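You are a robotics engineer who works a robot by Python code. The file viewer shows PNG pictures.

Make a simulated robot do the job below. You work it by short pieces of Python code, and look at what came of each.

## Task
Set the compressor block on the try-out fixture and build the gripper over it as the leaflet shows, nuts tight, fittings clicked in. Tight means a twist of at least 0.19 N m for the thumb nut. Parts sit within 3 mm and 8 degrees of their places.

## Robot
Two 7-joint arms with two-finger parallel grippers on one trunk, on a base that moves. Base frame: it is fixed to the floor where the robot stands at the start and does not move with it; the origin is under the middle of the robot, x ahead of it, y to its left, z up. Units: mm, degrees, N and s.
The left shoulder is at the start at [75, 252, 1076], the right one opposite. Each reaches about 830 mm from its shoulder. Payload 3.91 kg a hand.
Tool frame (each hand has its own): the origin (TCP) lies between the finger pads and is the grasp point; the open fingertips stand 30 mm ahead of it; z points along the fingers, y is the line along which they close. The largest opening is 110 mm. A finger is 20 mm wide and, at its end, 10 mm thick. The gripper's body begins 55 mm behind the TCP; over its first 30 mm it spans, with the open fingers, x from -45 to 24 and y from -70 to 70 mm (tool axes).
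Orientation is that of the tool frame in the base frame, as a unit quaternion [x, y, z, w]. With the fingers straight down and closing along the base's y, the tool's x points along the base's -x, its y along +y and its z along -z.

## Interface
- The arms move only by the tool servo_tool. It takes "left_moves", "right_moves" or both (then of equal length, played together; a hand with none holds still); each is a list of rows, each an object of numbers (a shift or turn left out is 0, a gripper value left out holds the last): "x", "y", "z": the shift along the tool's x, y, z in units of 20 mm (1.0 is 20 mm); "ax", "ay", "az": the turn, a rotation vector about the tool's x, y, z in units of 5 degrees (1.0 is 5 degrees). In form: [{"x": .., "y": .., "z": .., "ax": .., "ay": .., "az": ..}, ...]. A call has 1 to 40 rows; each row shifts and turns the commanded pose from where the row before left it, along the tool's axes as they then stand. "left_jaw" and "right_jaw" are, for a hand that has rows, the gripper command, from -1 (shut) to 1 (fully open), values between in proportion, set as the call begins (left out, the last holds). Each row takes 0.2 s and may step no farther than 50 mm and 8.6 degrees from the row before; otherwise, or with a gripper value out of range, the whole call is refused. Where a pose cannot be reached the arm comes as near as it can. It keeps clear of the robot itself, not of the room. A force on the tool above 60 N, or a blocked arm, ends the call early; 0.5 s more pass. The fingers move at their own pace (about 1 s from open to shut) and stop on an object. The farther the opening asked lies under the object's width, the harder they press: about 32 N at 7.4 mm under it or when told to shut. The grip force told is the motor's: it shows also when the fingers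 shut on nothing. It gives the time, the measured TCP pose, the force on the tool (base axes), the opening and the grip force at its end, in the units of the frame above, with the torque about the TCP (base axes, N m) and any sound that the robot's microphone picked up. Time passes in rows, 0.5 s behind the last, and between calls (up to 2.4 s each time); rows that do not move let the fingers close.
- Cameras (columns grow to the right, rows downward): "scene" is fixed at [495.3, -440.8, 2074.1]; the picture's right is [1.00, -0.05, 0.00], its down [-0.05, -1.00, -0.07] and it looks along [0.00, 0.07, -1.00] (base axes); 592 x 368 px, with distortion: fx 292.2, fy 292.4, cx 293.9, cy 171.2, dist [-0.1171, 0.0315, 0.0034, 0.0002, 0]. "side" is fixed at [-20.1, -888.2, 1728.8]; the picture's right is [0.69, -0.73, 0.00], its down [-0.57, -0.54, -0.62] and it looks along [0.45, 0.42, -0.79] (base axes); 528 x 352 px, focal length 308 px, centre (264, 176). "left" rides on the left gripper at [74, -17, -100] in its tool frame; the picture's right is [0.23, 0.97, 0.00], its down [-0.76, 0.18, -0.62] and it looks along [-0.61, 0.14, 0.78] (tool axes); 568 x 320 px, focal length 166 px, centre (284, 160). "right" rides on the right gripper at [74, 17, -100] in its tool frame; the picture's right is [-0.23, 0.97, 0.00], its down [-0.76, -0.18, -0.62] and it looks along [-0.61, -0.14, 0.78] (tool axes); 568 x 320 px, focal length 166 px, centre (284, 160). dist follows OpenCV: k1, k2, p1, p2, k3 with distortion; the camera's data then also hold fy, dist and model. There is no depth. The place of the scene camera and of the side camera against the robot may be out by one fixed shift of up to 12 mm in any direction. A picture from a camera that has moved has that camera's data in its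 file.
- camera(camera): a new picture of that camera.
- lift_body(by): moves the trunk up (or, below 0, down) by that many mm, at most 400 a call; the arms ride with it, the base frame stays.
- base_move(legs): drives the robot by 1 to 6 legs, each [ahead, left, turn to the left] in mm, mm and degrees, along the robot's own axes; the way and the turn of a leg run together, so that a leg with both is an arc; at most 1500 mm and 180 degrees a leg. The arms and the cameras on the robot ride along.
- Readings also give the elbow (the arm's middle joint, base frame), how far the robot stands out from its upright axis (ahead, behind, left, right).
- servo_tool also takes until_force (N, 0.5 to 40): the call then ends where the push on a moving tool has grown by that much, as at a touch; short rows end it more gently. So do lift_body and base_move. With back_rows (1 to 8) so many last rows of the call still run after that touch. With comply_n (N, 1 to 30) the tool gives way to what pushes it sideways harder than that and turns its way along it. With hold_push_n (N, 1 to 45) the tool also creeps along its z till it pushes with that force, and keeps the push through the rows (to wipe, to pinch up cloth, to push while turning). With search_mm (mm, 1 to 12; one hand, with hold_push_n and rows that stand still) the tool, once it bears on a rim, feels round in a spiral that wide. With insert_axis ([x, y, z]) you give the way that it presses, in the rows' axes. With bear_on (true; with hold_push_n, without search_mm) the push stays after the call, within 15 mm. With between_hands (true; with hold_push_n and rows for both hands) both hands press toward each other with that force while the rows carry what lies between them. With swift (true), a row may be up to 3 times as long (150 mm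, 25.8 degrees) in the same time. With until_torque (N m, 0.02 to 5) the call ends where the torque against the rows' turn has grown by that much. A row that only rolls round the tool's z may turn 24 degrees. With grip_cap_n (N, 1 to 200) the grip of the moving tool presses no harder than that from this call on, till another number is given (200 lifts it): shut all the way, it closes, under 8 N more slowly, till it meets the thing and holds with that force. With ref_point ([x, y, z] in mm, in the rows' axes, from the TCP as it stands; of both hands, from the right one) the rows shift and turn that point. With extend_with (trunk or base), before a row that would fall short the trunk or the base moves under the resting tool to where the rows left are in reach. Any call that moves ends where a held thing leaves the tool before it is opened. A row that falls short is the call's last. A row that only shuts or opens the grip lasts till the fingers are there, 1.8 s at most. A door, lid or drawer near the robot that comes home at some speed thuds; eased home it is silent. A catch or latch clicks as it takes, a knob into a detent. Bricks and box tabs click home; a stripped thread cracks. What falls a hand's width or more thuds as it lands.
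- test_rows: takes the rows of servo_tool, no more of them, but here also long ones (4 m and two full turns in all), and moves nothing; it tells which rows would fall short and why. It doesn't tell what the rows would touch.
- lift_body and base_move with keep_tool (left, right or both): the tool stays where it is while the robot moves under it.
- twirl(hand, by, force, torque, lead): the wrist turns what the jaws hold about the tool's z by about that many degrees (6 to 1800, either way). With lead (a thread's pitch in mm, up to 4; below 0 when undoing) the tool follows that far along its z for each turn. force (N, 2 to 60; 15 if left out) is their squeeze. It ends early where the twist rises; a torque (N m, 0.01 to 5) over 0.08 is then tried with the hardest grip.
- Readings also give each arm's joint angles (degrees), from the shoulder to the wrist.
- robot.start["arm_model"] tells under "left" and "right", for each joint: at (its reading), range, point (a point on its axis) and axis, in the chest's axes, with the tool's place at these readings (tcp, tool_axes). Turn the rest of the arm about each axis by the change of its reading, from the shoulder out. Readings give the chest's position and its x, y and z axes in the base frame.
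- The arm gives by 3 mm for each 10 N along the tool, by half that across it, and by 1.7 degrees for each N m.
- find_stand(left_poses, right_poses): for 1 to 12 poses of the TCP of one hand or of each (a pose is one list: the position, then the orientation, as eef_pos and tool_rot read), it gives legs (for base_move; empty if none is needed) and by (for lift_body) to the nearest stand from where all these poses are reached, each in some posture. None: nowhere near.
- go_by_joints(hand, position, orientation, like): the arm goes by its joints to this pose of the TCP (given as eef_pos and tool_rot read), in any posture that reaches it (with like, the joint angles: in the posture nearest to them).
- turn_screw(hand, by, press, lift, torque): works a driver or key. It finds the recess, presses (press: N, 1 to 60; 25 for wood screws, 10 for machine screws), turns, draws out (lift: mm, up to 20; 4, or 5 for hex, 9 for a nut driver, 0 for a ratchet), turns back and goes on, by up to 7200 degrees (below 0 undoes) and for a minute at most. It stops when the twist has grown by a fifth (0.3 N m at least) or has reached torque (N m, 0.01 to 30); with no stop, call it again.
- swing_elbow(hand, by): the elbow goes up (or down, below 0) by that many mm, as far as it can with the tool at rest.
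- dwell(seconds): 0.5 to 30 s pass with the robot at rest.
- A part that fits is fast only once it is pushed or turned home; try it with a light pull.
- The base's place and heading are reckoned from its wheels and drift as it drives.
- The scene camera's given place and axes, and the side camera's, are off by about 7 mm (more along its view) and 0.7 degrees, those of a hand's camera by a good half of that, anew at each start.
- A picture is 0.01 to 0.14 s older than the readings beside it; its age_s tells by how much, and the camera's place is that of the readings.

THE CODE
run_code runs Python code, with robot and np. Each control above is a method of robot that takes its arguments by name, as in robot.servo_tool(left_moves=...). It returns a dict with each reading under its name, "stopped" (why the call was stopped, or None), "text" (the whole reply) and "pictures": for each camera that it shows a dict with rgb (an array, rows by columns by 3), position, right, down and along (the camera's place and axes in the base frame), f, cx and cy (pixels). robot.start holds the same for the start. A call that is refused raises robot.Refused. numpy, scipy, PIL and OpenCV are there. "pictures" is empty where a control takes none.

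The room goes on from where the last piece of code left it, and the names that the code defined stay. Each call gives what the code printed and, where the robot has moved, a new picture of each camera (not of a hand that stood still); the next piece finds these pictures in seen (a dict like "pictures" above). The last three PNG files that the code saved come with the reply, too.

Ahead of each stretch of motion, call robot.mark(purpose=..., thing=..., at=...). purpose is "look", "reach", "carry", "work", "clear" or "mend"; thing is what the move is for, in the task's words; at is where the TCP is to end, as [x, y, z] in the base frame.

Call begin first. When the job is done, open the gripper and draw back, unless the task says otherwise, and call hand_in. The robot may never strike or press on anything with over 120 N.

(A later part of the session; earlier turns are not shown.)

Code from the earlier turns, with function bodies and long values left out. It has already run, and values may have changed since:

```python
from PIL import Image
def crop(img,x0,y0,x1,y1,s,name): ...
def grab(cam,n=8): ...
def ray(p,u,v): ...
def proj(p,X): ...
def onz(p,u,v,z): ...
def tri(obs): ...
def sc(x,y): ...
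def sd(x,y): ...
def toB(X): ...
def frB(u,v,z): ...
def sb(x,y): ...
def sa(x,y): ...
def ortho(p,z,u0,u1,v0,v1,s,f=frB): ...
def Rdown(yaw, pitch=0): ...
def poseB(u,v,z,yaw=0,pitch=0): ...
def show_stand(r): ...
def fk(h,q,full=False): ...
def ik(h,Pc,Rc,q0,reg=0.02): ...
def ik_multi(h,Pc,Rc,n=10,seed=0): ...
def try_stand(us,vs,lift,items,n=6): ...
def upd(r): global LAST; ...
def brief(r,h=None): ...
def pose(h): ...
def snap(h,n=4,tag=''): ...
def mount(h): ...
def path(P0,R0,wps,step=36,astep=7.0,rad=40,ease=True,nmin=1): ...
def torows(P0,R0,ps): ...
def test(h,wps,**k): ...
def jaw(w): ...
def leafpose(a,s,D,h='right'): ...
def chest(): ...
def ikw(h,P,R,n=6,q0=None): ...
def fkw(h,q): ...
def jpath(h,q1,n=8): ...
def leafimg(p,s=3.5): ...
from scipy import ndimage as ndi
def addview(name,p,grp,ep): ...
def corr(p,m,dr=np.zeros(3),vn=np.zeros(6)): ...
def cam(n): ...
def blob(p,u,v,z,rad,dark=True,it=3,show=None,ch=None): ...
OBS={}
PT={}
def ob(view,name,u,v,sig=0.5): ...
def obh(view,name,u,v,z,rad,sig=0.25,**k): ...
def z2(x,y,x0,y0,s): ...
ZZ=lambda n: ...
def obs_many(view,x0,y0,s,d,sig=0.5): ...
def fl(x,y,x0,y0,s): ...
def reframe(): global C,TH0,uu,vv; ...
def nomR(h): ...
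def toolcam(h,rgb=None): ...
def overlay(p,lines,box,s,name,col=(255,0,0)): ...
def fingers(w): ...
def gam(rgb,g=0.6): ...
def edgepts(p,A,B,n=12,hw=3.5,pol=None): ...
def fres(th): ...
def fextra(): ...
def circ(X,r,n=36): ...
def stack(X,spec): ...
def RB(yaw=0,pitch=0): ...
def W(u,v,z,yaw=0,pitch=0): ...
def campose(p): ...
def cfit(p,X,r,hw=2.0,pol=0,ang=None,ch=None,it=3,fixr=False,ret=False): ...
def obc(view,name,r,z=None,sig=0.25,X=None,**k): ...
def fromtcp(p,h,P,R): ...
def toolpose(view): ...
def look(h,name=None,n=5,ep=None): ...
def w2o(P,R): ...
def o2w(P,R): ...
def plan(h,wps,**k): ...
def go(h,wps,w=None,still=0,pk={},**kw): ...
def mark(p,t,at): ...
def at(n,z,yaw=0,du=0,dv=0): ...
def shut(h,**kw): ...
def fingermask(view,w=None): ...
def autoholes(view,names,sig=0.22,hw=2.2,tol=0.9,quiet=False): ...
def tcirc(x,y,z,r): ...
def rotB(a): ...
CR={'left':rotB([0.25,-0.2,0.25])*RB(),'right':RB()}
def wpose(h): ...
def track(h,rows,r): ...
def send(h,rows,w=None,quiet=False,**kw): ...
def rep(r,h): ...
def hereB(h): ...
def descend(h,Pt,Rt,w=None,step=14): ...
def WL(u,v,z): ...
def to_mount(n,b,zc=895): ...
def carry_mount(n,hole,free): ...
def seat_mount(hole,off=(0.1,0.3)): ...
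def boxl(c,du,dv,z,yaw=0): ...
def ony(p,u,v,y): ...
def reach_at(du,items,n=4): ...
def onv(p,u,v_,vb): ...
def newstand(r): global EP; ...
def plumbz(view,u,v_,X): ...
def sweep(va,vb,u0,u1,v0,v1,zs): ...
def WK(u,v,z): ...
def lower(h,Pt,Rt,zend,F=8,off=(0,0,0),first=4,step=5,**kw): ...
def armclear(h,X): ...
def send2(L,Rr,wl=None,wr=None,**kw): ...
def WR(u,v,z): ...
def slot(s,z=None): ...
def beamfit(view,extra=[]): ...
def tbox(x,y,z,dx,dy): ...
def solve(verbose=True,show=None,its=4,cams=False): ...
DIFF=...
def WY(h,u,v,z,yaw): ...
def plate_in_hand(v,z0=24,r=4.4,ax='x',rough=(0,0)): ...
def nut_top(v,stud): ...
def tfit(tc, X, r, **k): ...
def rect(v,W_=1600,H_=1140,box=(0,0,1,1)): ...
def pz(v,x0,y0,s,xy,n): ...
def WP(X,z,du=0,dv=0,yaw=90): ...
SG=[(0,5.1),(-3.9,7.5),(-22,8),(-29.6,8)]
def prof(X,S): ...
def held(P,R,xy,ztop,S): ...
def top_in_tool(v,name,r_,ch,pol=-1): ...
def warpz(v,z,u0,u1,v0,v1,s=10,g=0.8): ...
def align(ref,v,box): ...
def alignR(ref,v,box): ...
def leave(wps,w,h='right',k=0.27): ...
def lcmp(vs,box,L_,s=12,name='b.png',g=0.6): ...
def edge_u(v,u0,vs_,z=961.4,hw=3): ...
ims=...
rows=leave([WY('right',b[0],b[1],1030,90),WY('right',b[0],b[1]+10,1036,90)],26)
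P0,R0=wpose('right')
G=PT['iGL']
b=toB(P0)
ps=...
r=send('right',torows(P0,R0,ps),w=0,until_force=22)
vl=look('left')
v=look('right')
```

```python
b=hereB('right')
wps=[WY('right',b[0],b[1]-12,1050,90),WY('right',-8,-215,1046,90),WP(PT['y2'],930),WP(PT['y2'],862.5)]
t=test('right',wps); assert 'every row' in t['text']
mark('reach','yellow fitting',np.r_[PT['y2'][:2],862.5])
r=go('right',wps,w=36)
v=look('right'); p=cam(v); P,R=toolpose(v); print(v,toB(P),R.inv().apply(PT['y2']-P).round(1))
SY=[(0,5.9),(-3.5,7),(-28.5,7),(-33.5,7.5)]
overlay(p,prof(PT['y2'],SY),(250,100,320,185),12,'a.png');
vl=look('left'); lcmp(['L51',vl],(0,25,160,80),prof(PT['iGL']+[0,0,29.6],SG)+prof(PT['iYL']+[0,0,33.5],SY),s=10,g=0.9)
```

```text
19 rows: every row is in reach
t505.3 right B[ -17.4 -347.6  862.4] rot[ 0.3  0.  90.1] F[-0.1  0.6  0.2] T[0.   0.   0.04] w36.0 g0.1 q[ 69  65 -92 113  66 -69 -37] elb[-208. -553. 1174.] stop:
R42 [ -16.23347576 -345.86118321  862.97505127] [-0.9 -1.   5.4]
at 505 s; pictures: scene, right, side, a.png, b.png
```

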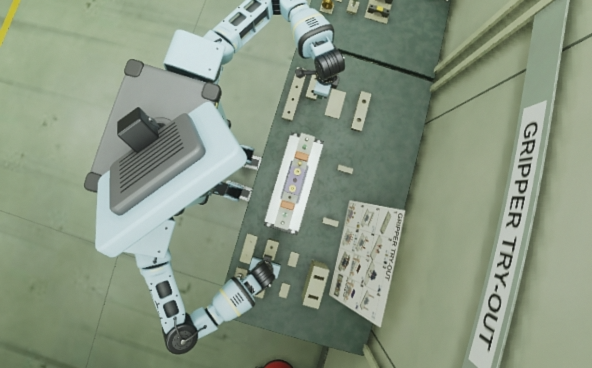

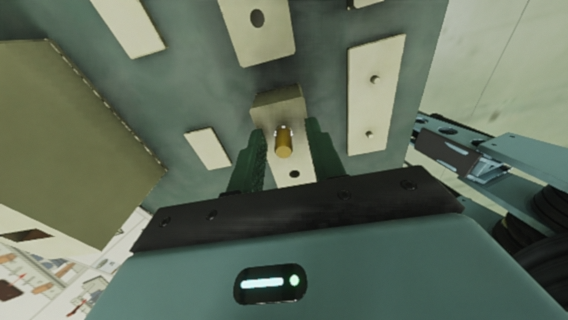

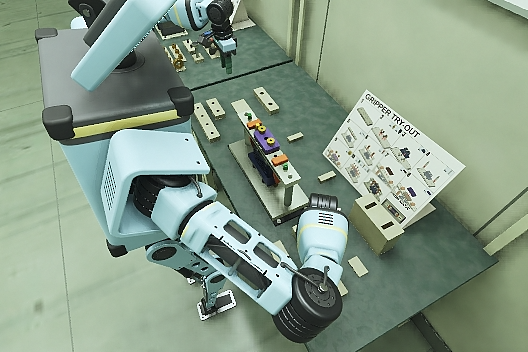

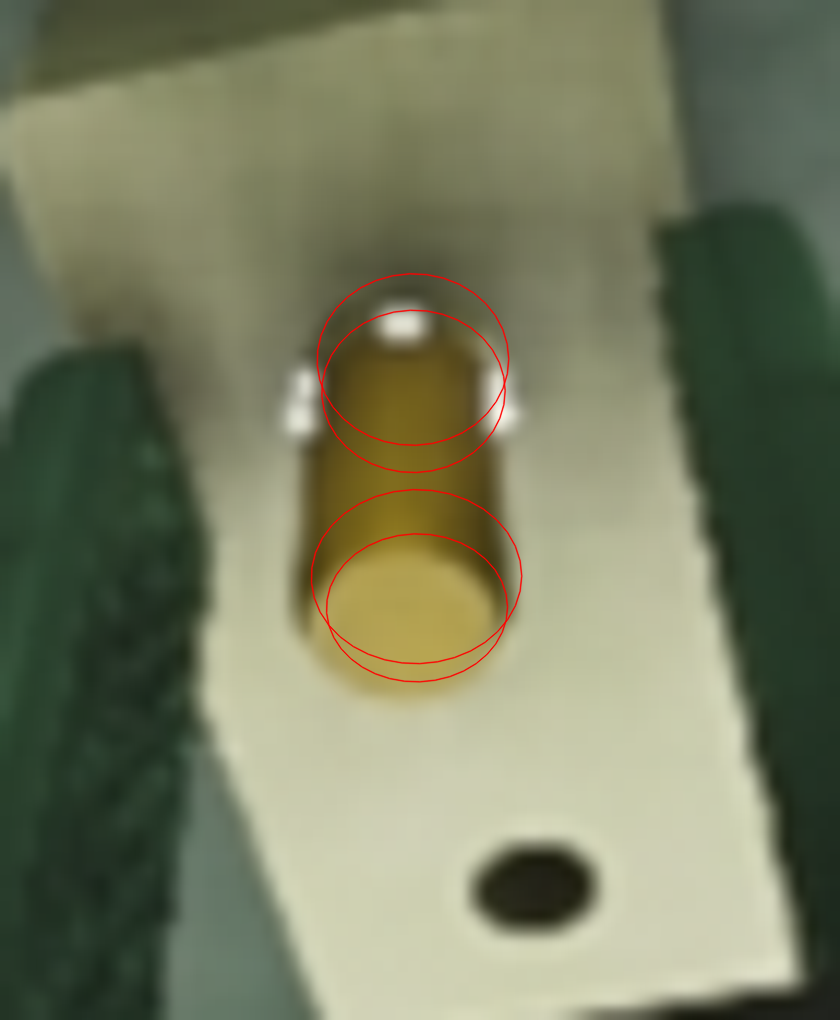

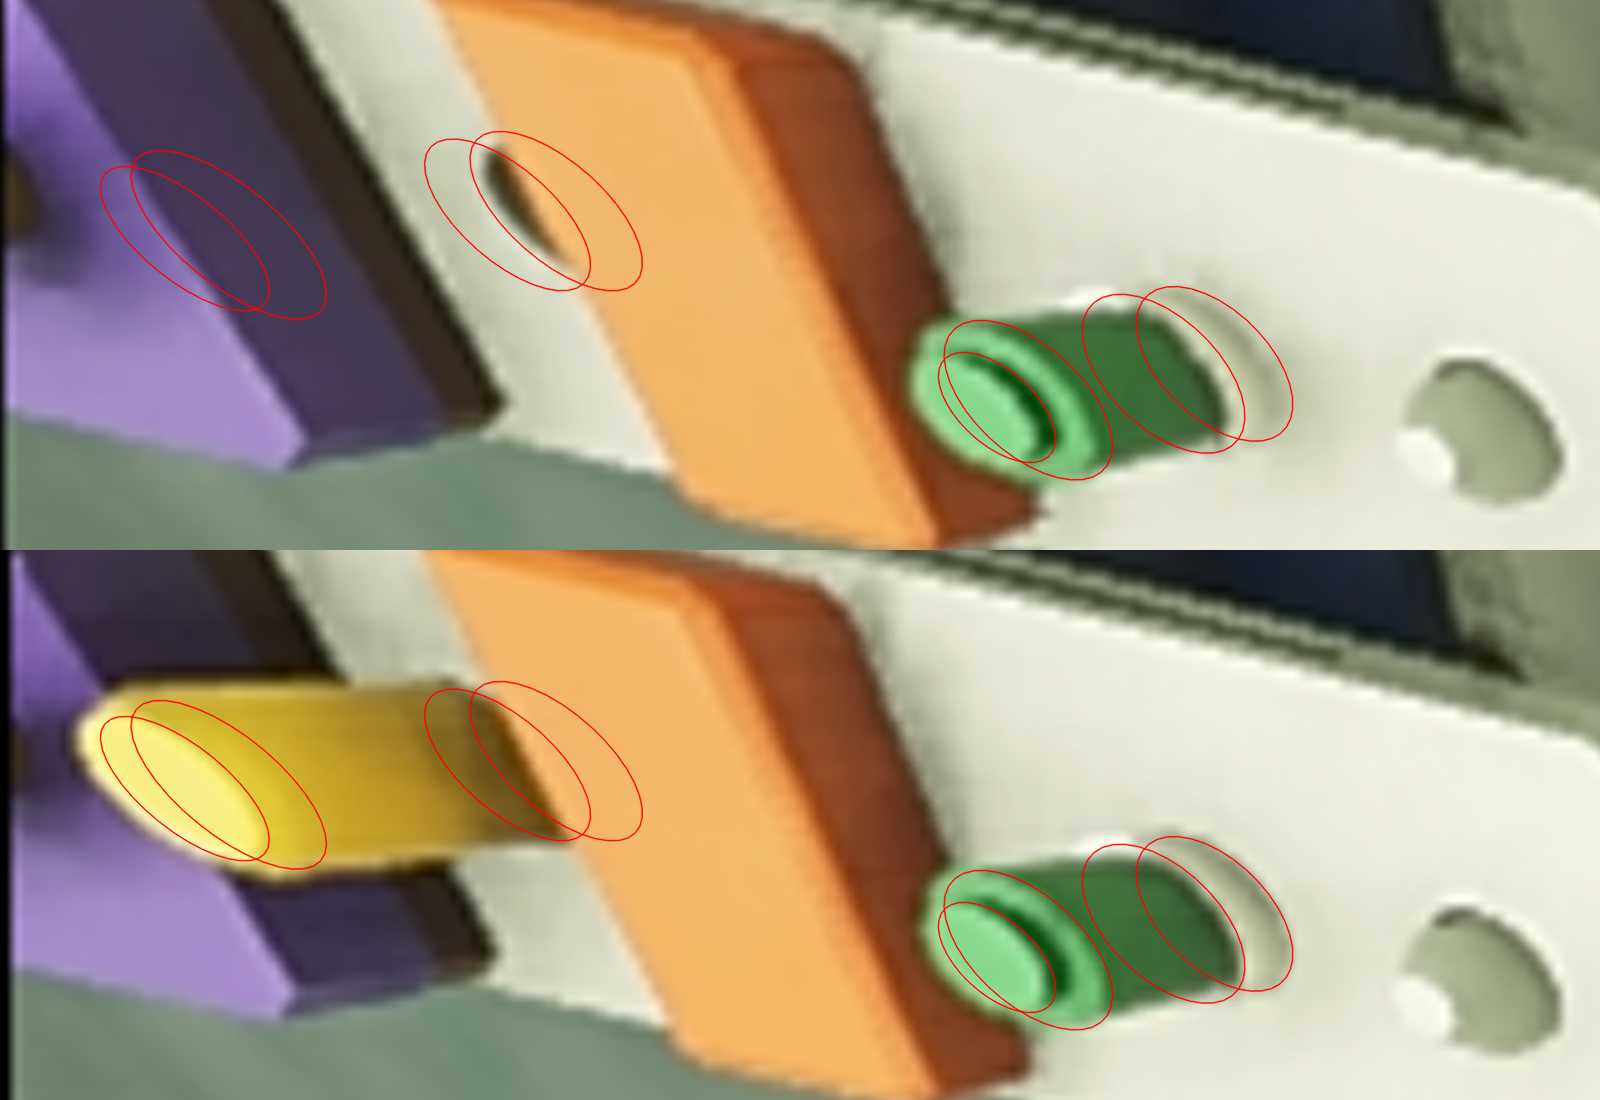

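```python
obs_many('R42',250,100,12,dict(y2=(403,625)),0.25); obc('R42','hg1',4.7,pol=1,hw=2.5); solve(show=['y2'])
P,R=toolpose('R42'); d=R.inv().apply(PT['y2']-P); print(toB(P),d.round(2))
wps=[WP(PT['y2'],950),WY('right',-8,-235,1075,90),WY('right',-1,-135,1090,90),WP(PT['iYR'],1090),WP(PT['iYR'],1054)]
t=test('right',wps)
if 'every row' in t['text']:
    r=send('right',[dict(x=d[0]/20,y=(d[1]+0.2)/20,z=(d[2]-4.5)/20)],w=0)
    if r['right_grip_force']<20: r=send('right',[{}])
    if 10.5<r['right_width']<16.5:
        mark('carry','yellow fitting',np.r_[PT['iYR'][:2],998])
        r=go('right',wps)
        v=look('right'); print(v); p=cam(v); P,R=toolpose(v); print(toB(P))
        overlay(dict(p,rgb=gam(p['rgb'],0.8)),[circ(PT['iYR'],5.9),circ(PT['tR'],3)]+prof(PT['iGR']+[0,0,29.8],SG[:2])+held(P,R,(0.3,-0.2),4.8,SY+[(-67,5.8),(-69.7,5)]),(230,0,340,170),8,'a.png')
```

```text
R42 hg1 shift [1.12 1.1 ] r 5.34 e 0.04
drift [-0.66 -1.92 -0.2 ] chi2 398.7 dof 844 last view R42 [-1.1  -0.43 -0.1  -0.02  0.03  0.01]
  bad scene silver [-1.44  1.03]
y2 [ -15.2 -344.9  857.6] [0.4 0.3 0.7]
[ -17.25295346 -346.68868474  862.83443805] [-1.82 -2.05  5.23]
15 rows: every row is in reach
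t506.0 right B[ -14.1 -344.5  862.1] rot[ 0.1  0.  90.1] F[-0.4 -0.3  0.4] T[-0.05 -0.02  0.03] w13.4 g31.7 q[ 69  65 -92 113  66 -69 -37] elb[-206. -552. 1176.] stop:
t509.4 right B[   1.   -64.1 1052.8] rot[ 0.1  0.  90.1] F[0.3 0.5 0.1] T[0.02 0.04 0.  ] w13.4 g31.8 q[ 91  23 -84 112  85 -95  -2] elb[ -37. -367. 1219.] stop:
R43
[   0.27083477  -64.45602267 1054.03279347]
at 509 s; pictures: scene, right, side, a.png
```

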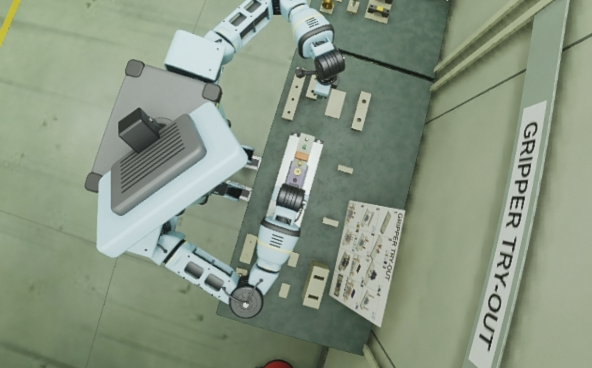

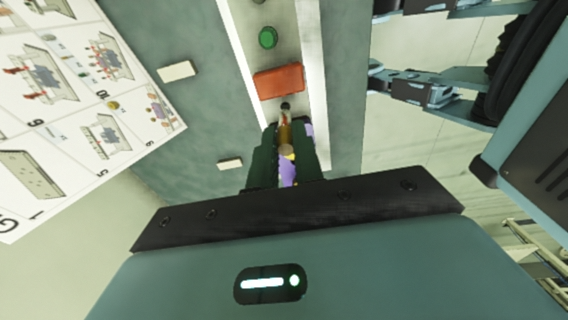

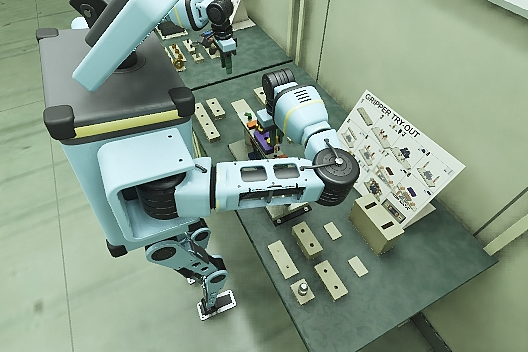

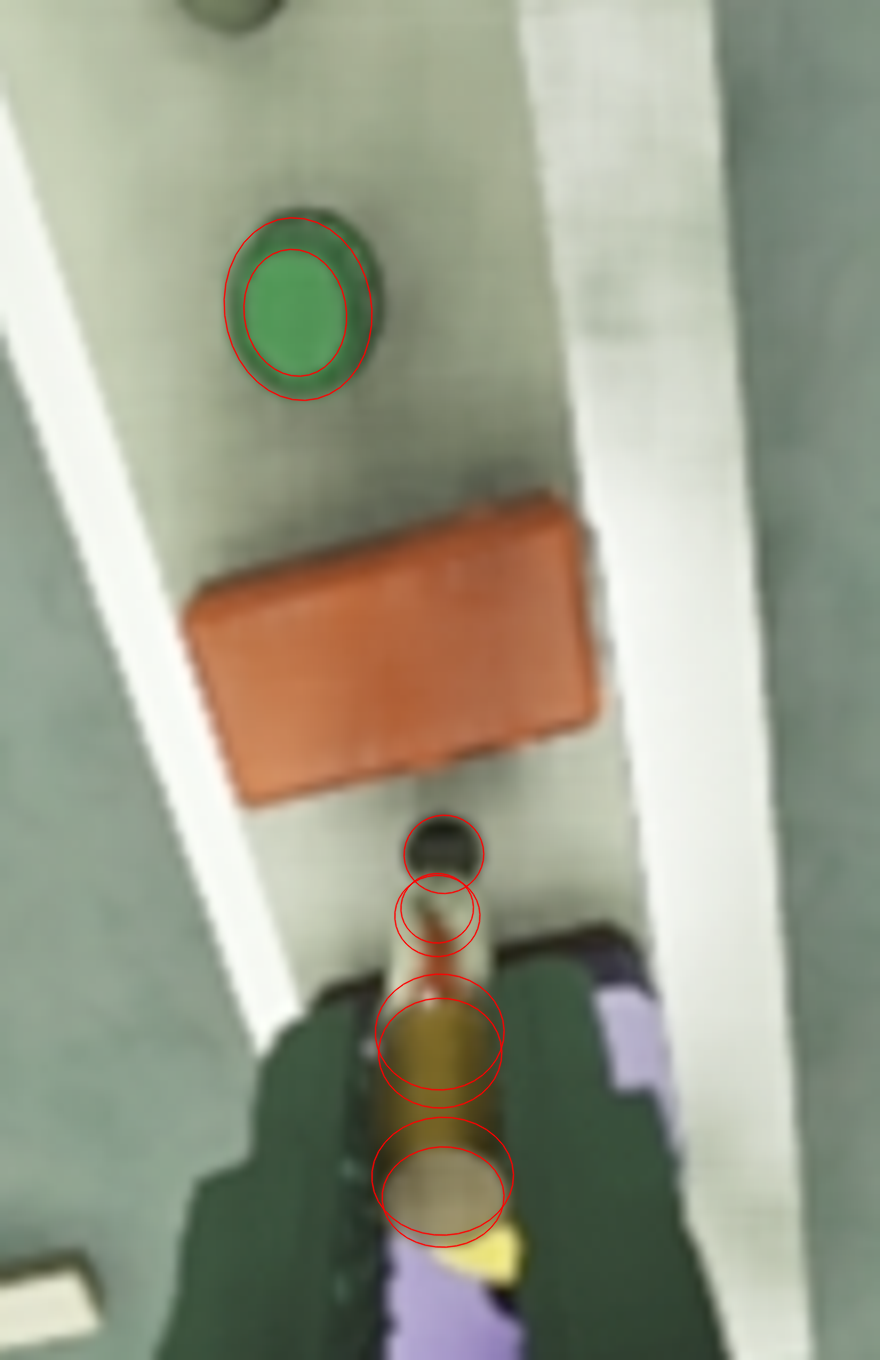

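```python
obc('R43','iYR',5.9,pol=1,hw=2,ang=np.arange(160,381,8),fixr=True)
PT['gR']=PT['iGR']+[0,0,29.8]; DIFF.append(('iGR','gR',[0,0,29.8],[0.35,0.35,1.0])); obs_many('R43',230,0,8,dict(gR=(297,312)),0.25)
solve(show=['iYR','gR'])
p=cam('R43'); P,R=toolpose('R43'); print(toB(P),R.inv().apply(PT['iYR']-P).round(2))
ims=[]
for v_,hn in [('R38','iYL'),('R43','iYR')]:
    q=cam(v_); P_,R_=toolpose(v_)
    ims.append(overlay(dict(q,rgb=gam(q['rgb'],0.8)),[],(272,98,300,160),14,None))
    ims.append(overlay(dict(q,rgb=gam(q['rgb'],0.8)),held(P_,R_,(0.9,0),5.5,[(0,5.9),(-28.5,7),(-69,5)])+[circ(PT[hn],5.9)],(272,98,300,160),14,None))
Image.fromarray(np.hstack(ims)).save('a.png')
```

```text
R43 iYR shift [0.11 0.13] r 5.9 e 0.07
drift [-0.66 -1.92 -0.2 ] chi2 399.3 dof 848 last view R43 [ 0.03 -0.01 -0.11 -0.    0.    0.01]
  bad scene silver [-1.44  1.03]
gR [  -1.  -133.   991.1] [0.4 0.4 1.2]
iYR [ -0.8 -65.  961.4] [0.3 0.3 0.6]
[   0.28725687  -64.46218975 1053.91984446] [ 0.72  1.08 92.47]
at 509 s; pictures: a.png
```

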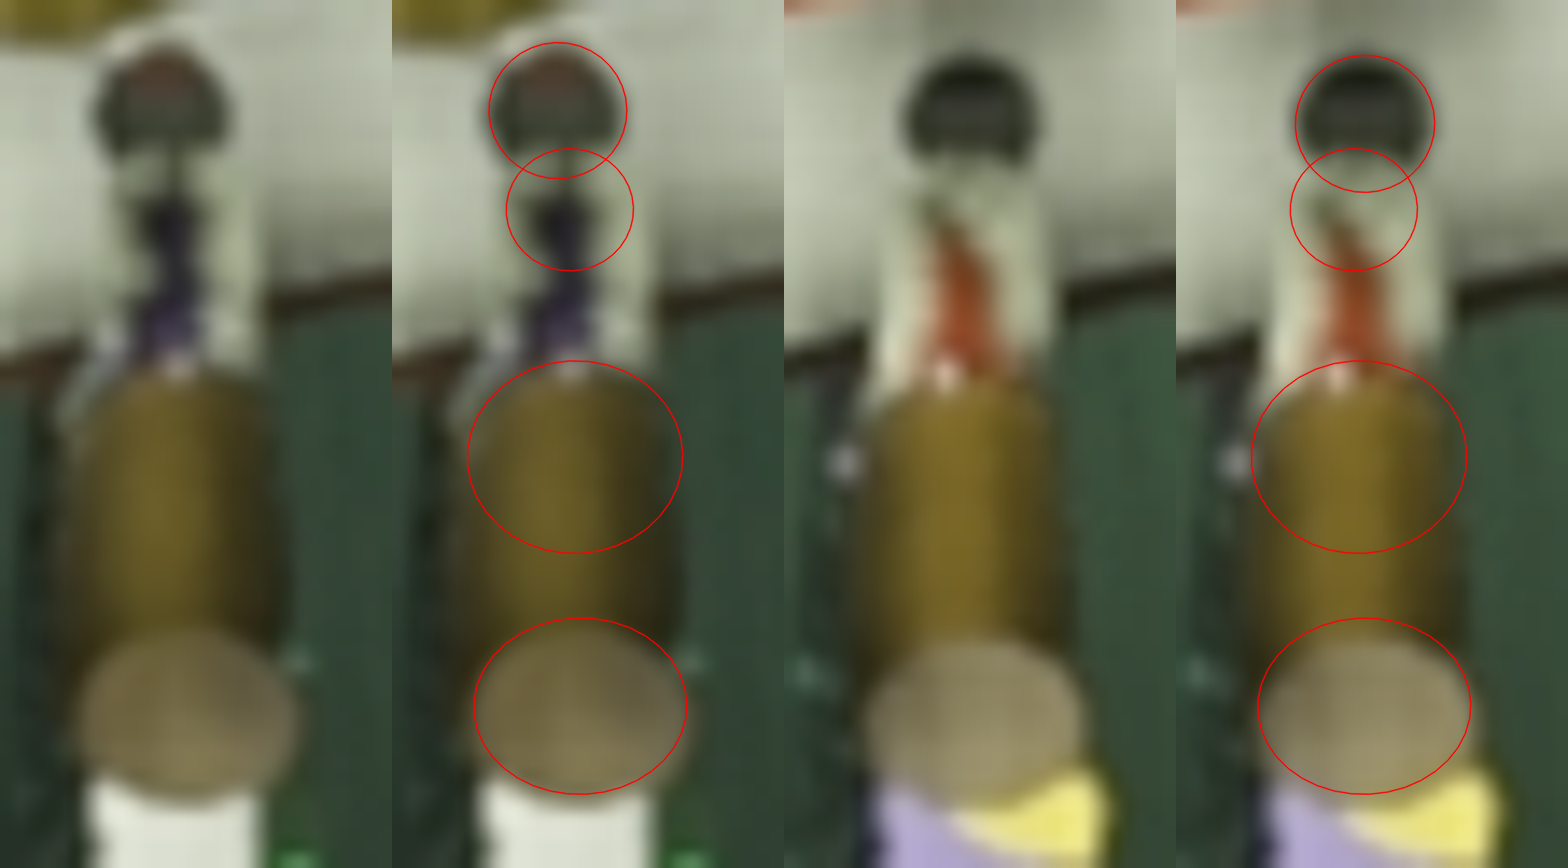

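```python
mark('work','yellow fitting',np.r_[PT['iYR'][:2],998])
r=lower('right',PT['iYR'],CR['right'],982,F=17,off=(0.55,0.0,74),first=6,step=3.8)
v=look('right'); p=cam(v); P,R=toolpose(v); print(v,toB(P))
overlay(dict(p,rgb=gam(p['rgb'],0.6)),prof(PT['gR'],SG[:2])+prof(PT['iYR']+[0,0,33.5],SY[:1]),(230,0,340,170),8,'a.png');
```

```text
t513.7 right B[ -0.8 -66.6 998.2] rot[ 0.1  0.  90.1] F[-0.7  1.   0.3] T[ 0.    0.   -0.02] w13.4 g31.4 q[ 87  23 -89 111  79 -90  -3] elb[ -45. -370. 1194.] stop:stopped in row 19 (right hand): the force on the tool changed by as much as was asked; the
   >> ['heard: snap']
R44 [ -0.94774574 -64.85003833 998.41585479]
at 514 s; pictures: scene, right, side, a.png
```

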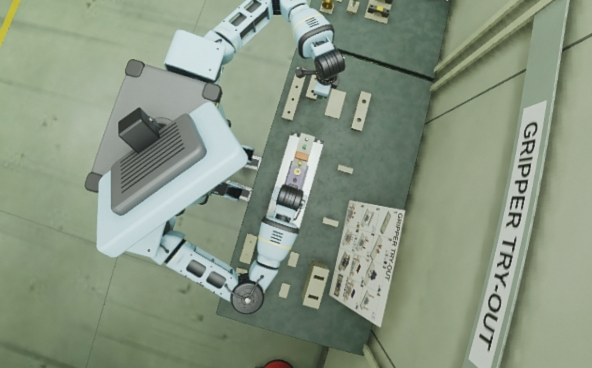

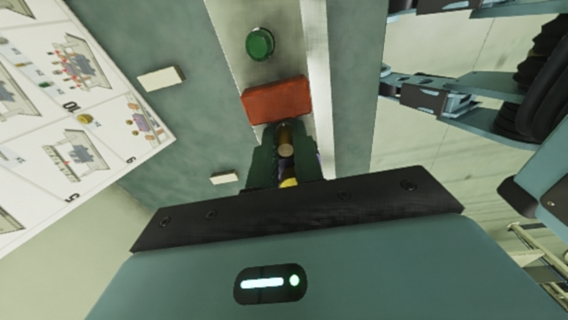

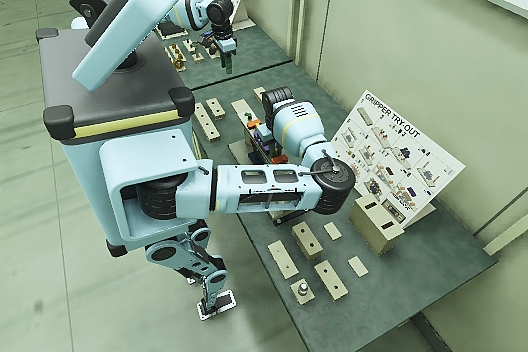

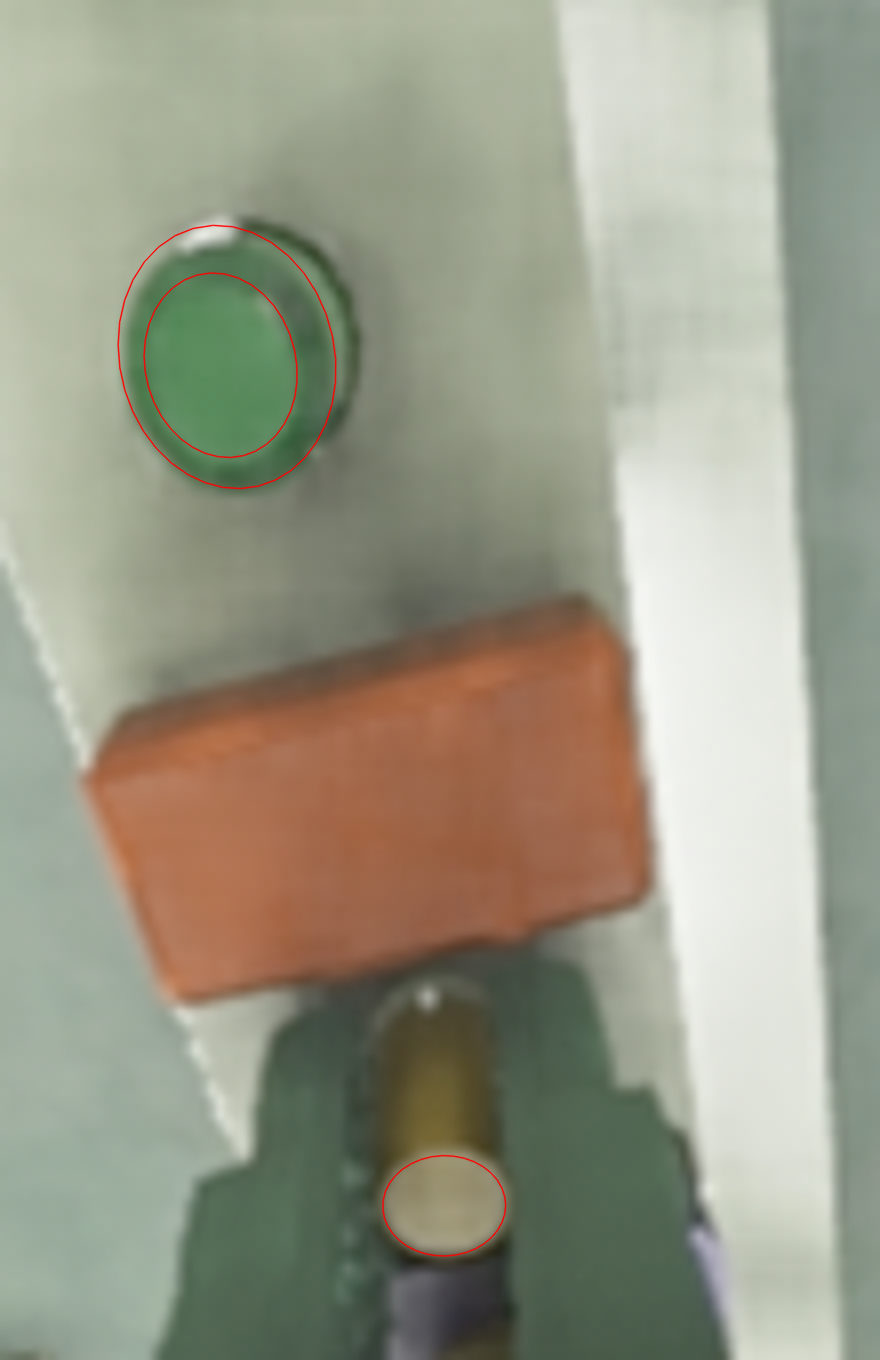

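```python
r=send('right',[dict(z=-0.035),dict(z=-0.03),{},{}])
v=look('right'); a=align('R44',v,(238,15,315,122)); f=align('R44',v,(276,138,294,160)); print('beam',a,'fitting',f)
Fz=r['right_contact_force'][2]
if Fz<-2.2 and np.abs(a[0]).max()<0.25:
    b=hereB('right')
    wps=[WY('right',b[0],b[1],1044,90),WY('right',-15,-225,1036,90),WP(PT['silver'],915),WP(PT['silver'],837.5)]
    rows=leave(wps,50)
    mark('reach','silver fitting',np.r_[PT['silver'][:2],837.5])
    r=send('right',rows,w=50)
    v=look('right'); p=cam(v); P,R=toolpose(v); print(v,toB(P),R.inv().apply(PT['silver']-P).round(1))
    SS=[(0,7.2),(-8,12),(-19,14.2),(-44.5,14.2)]
    overlay(p,prof(PT['silver'],SS),(240,95,330,190),11,'a.png');
```

```text
t514.5 right B[ -0.8 -66.6 998.2] rot[-0.   0.  90.1] F[-0.3 -2.3 -2.9] T[-0.02 -0.05  0.  ] w13.4 g32.1 q[ 87  23 -89 111  79 -90  -3] elb[ -45. -370. 1194.] stop:
beam (array([-0.04071786,  0.01224485], dtype=float32), 0.9910425644736665) fitting (array([ 0.00673767, -0.01597647], dtype=float32), 0.9988643356137366)
19 every row is in reach
t519.2 right B[-111.6 -449.2  838.7] rot[-0.   0.  90.1] F[-0.3 -0.1  0.3] T[ 0.02 -0.03  0.  ] w50.4 g0.1 q[ 62  84 -97 118  63 -55 -47] elb[-302. -596. 1218.] stop:
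R46 [-111.47875944 -448.9828476   839.25926707] [-0.  -1.8 -5.6]
at 519 s; pictures: scene, right, side, a.png
```

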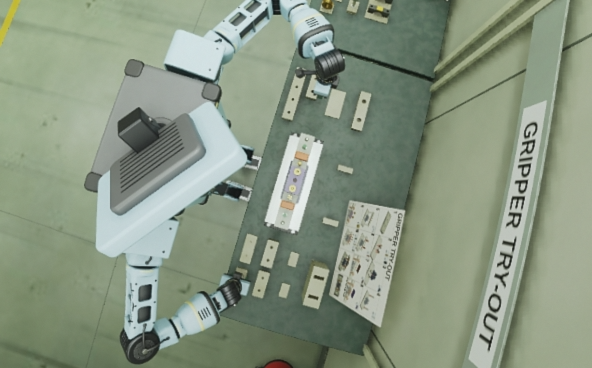

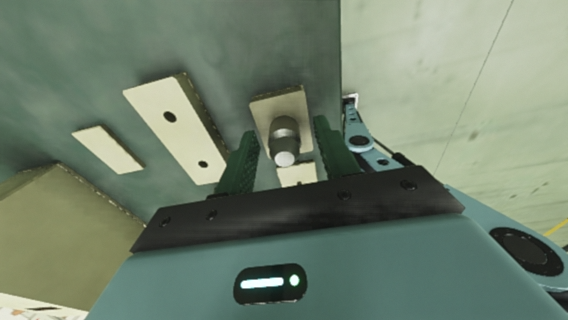

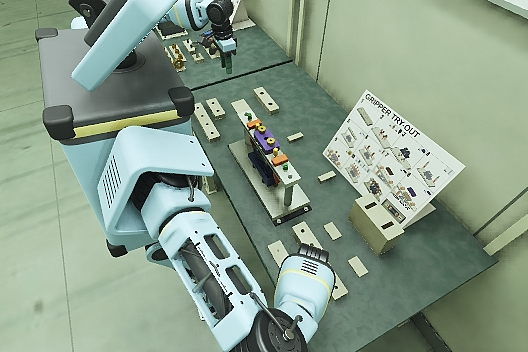

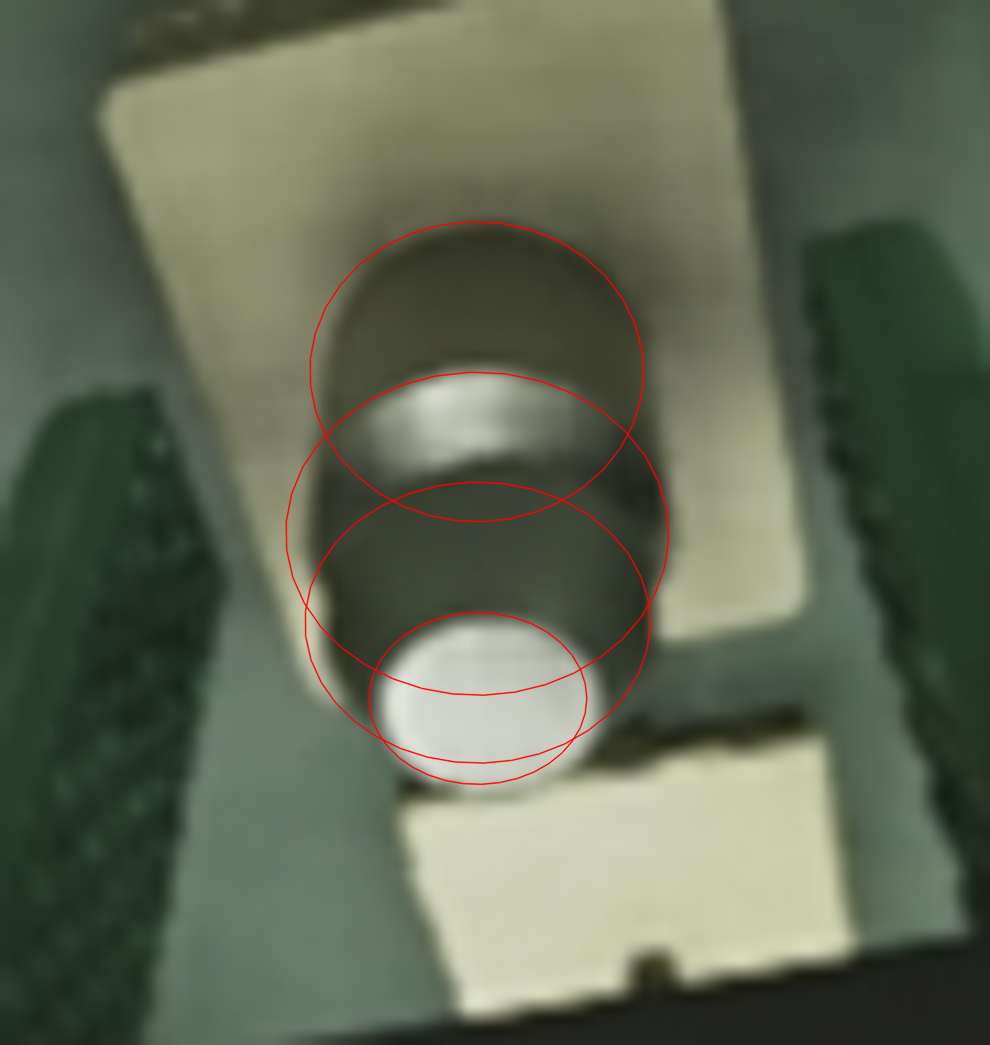

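```python
obs_many('R46',240,95,11,dict(silver=(491,706)),0.25); obc('R46','hg1',4.7,pol=1,hw=2.5); OBS.pop(('scene','silver'),None); solve(show=['silver'])
P,R=toolpose('R46'); d=R.inv().apply(PT['silver']-P); print(toB(P),d.round(2))
wps=[WP(PT['silver'],895),WY('right',-15,-255,1045,90),WY('right',-1,-110,1080,90),WP(PT['CH'],1082),WP(PT['CH'],1051)]
t=test('right',wps)
if 'every row' in t['text']:
    r=send('right',[dict(x=d[0]/20,y=(d[1]+0.2)/20,z=(d[2]+6.5)/20)],w=0)
    if r['right_grip_force']<20: r=send('right',[{}])
    if 23<r['right_width']<30:
        mark('carry','silver fitting',np.r_[PT['CH'][:2],1021])
        r=go('right',wps)
        v=look('right'); print(v); p=cam(v); P,R=toolpose(v); print(toB(P))
        SS=[(0,7.3),(-8,11.3),(-19,13.6),(-44.5,13.6)]
        overlay(dict(p,rgb=gam(p['rgb'],0.8)),[circ(PT['CH'],8),circ(np.r_[PT['sR'][:2],1003.9],12.8)]+prof(PT['iYR']+[0,0,33.5],SY[:1])+held(P,R,(0,-0.2),-6.5,SS),(230,10,340,180),8,'a.png')
```

```text
R46 hg1 shift [0.67 1.  ] r 4.78 e 0.06
drift [-0.66 -1.94 -0.2 ] chi2 395.3 dof 850 last view R46 [ 0.24 -0.25 -0.52 -0.01  0.02 -0.01]
silver [-110.1 -448.8  844.7] [0.4 0.5 0.8]
[-111.1568127  -449.20505256  838.71018477] [-0.4  -1.09 -5.94]
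19 rows: every row is in reach
t520.2 right B[-109.4 -450.2  837.7] rot[-0.   0.  90.1] F[-1.3 -0.1 -0.4] T[ 0.05  0.04 -0.02] w26.9 g31.7 q[ 62  84 -97 118  63 -55 -47] elb[-306. -592. 1217.] stop:
t524.4 right B[   2.3    4.8 1051. ] rot[ 0.1  0.  90.1] F[-0.5 -0.7 -1.4] T[-0.01  0.03  0.02] w26.9 g32.1 q[ 93  11 -87 103  85 -93   1] elb[ -21. -301. 1226.] stop:
R47
[   1.02570348    4.28592017 1051.45613514]
at 524 s; pictures: scene, right, side, a.png
```

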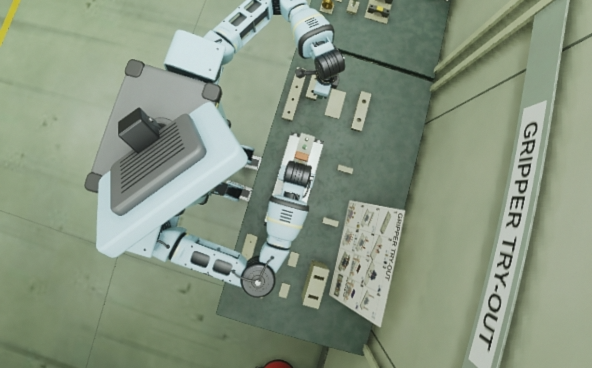

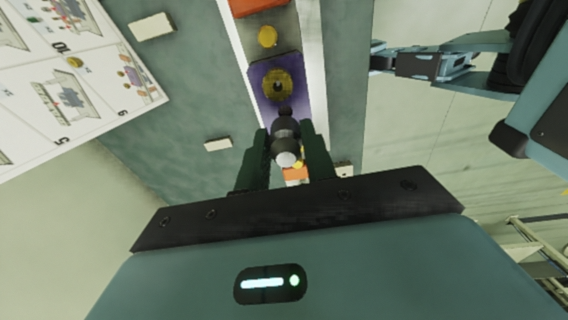

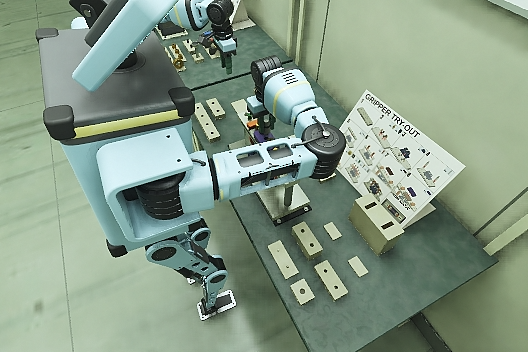

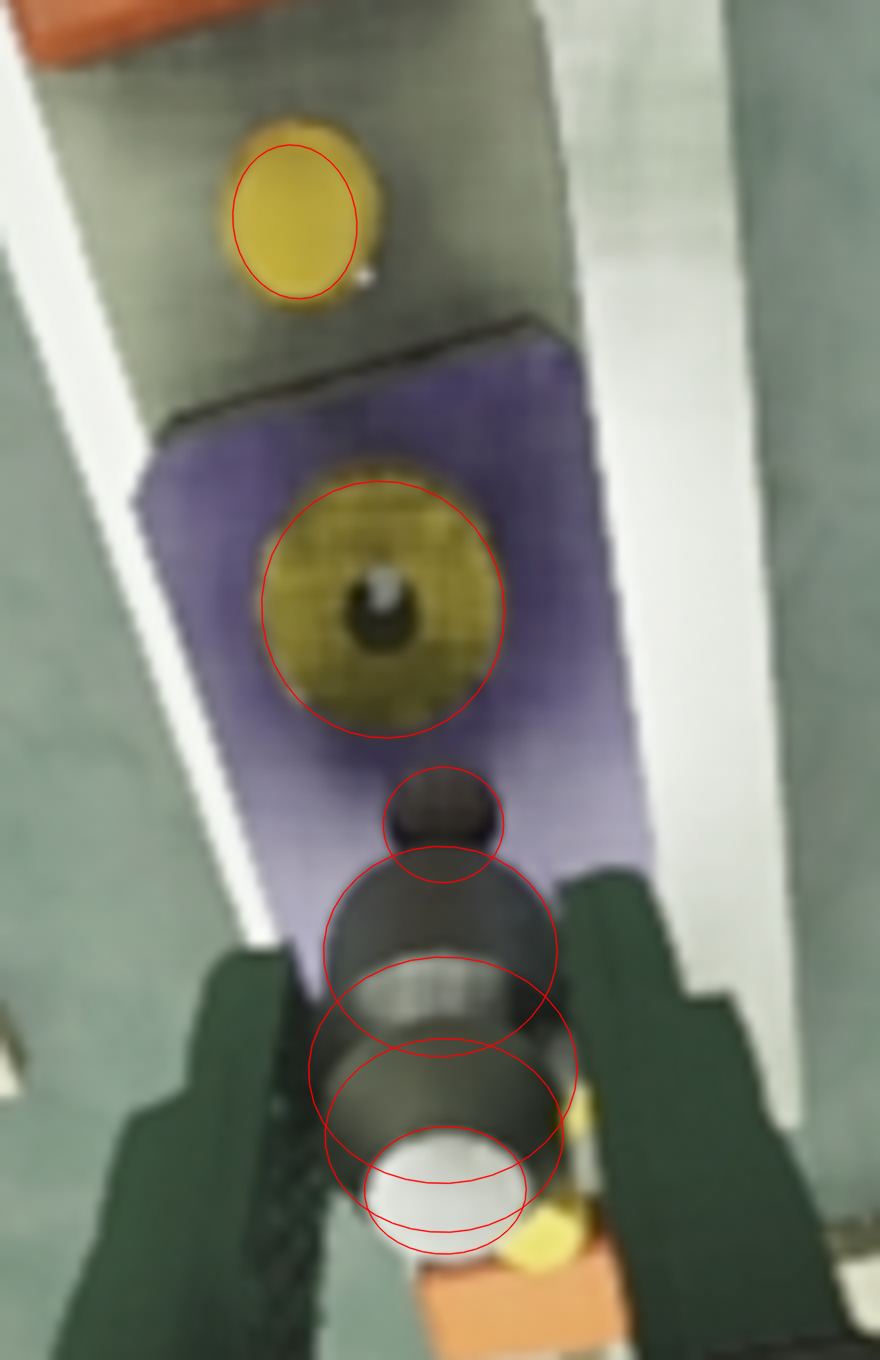

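```python
PT['nR']=np.r_[PT['sR'][:2],1003.9]; DIFF.append(('sR','nR',[0,0,11.2],[0.25,0.25,0.5]))
obc('R47','nR',12.8,pol=-1,hw=2.5,ch=[0.5,0.5,-1]); obc('R47','CH',8.0,pol=1,hw=2,ang=np.arange(165,376,8),fixr=True,sig=0.35)
PT['yR']=PT['iYR']+[0,0,33.5]; DIFF.append(('iYR','yR',[0,0,33.5],[0.35,0.35,1.0])); obc('R47','yR',7.0,pol=-1,hw=2,ch=[0.5,0.5,-1],sig=0.5)
solve(show=['CH','nR','yR'])
p=cam('R47'); P,R=toolpose('R47'); print(toB(P),R.inv().apply(PT['CH']-P).round(2))
overlay(dict(p,rgb=gam(p['rgb'],0.6)),[circ(PT['CH'],8),circ(PT['nR'],12.8)]+held(P,R,(0,-0.2),-6.8,SS),(250,60,320,175),12,'a.png');
```

```text
R47 nR shift [ 0.02 -0.87] r 12.87 e 0.11
R47 CH shift [-0.2  -0.67] r 8.0 e 0.3
R47 yR shift [-0.64 -0.48] r 6.97 e 0.16
drift [-0.66 -1.94 -0.2 ] chi2 397.7 dof 856 last view R47 [ 0.29  0.46  0.18  0.01 -0.01  0.01]
CH [ -0.2   1.5 983. ] [0.3 0.3 0.7]
nR [  -0.8  -31.2 1003.9] [0.4 0.4 0.8]
yR [ -1.  -65.  994.8] [0.4 0.4 1.2]
[   1.16771646    4.85267973 1051.65798035] [ 3.53  1.37 68.62]
at 524 s; pictures: a.png
```

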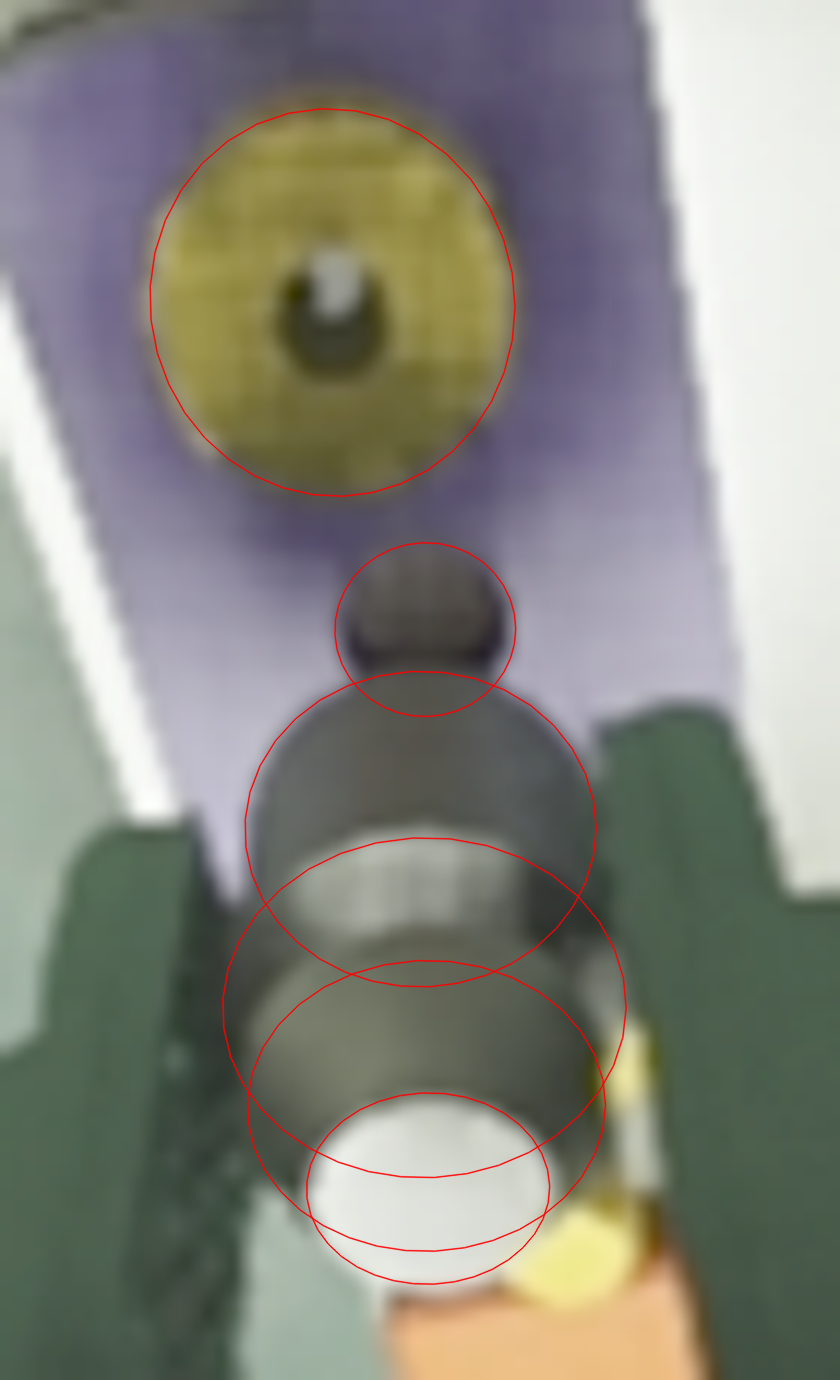

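```python
mark('work','silver fitting',np.r_[PT['CH'][:2],1020.5])
r=lower('right',PT['CH'],CR['right'],1002,F=22,off=(0.2,0.0,52),first=5,step=3.0)
v=look('right'); p=cam(v); obc(v,'nR',12.8,pol=-1,hw=2.5,ch=[0.5,0.5,-1]); obc(v,'yR',7.0,pol=-1,hw=2,ch=[0.5,0.5,-1],sig=0.5); solve(show=['CH'])
p=cam(v); P,R=toolpose(v); print(v,toB(P),R.inv().apply(PT['CH']-P).round(2))
overlay(dict(p,rgb=gam(p['rgb'],0.6)),[circ(PT['nR'],12.8)]+prof(PT['CH']+[0,0,44.5],SS),(250,60,320,175),12,'a.png');
```

```text
t527.7 right B[  -0.1    0.8 1021.2] rot[-0.   0.  90.1] F[-2.1 -0.2 -1. ] T[-0.02  0.03 -0.01] w26.9 g32.1 q[ 90  12 -89 103  82 -91   0] elb[ -27. -305. 1210.] stop:stopped in row 14 (right hand): the force on the tool changed by as much as was asked; the
   >> ['heard: snap']
R48 nR shift [0.03 0.72] r 12.97 e 0.13
R48 yR shift [-0.28  0.66] r 7.25 e 0.16
drift [-0.66 -1.94 -0.2 ] chi2 398.8 dof 860 last view R48 [-0.11 -0.51 -0.13 -0.02  0.    0.  ]
CH [ -0.2   1.5 983.1] [0.3 0.3 0.7]
R48 [  -0.53715439    1.10865155 1022.4194769 ] [-0.39 -0.21 39.35]
at 528 s; pictures: scene, right, side, a.png
```

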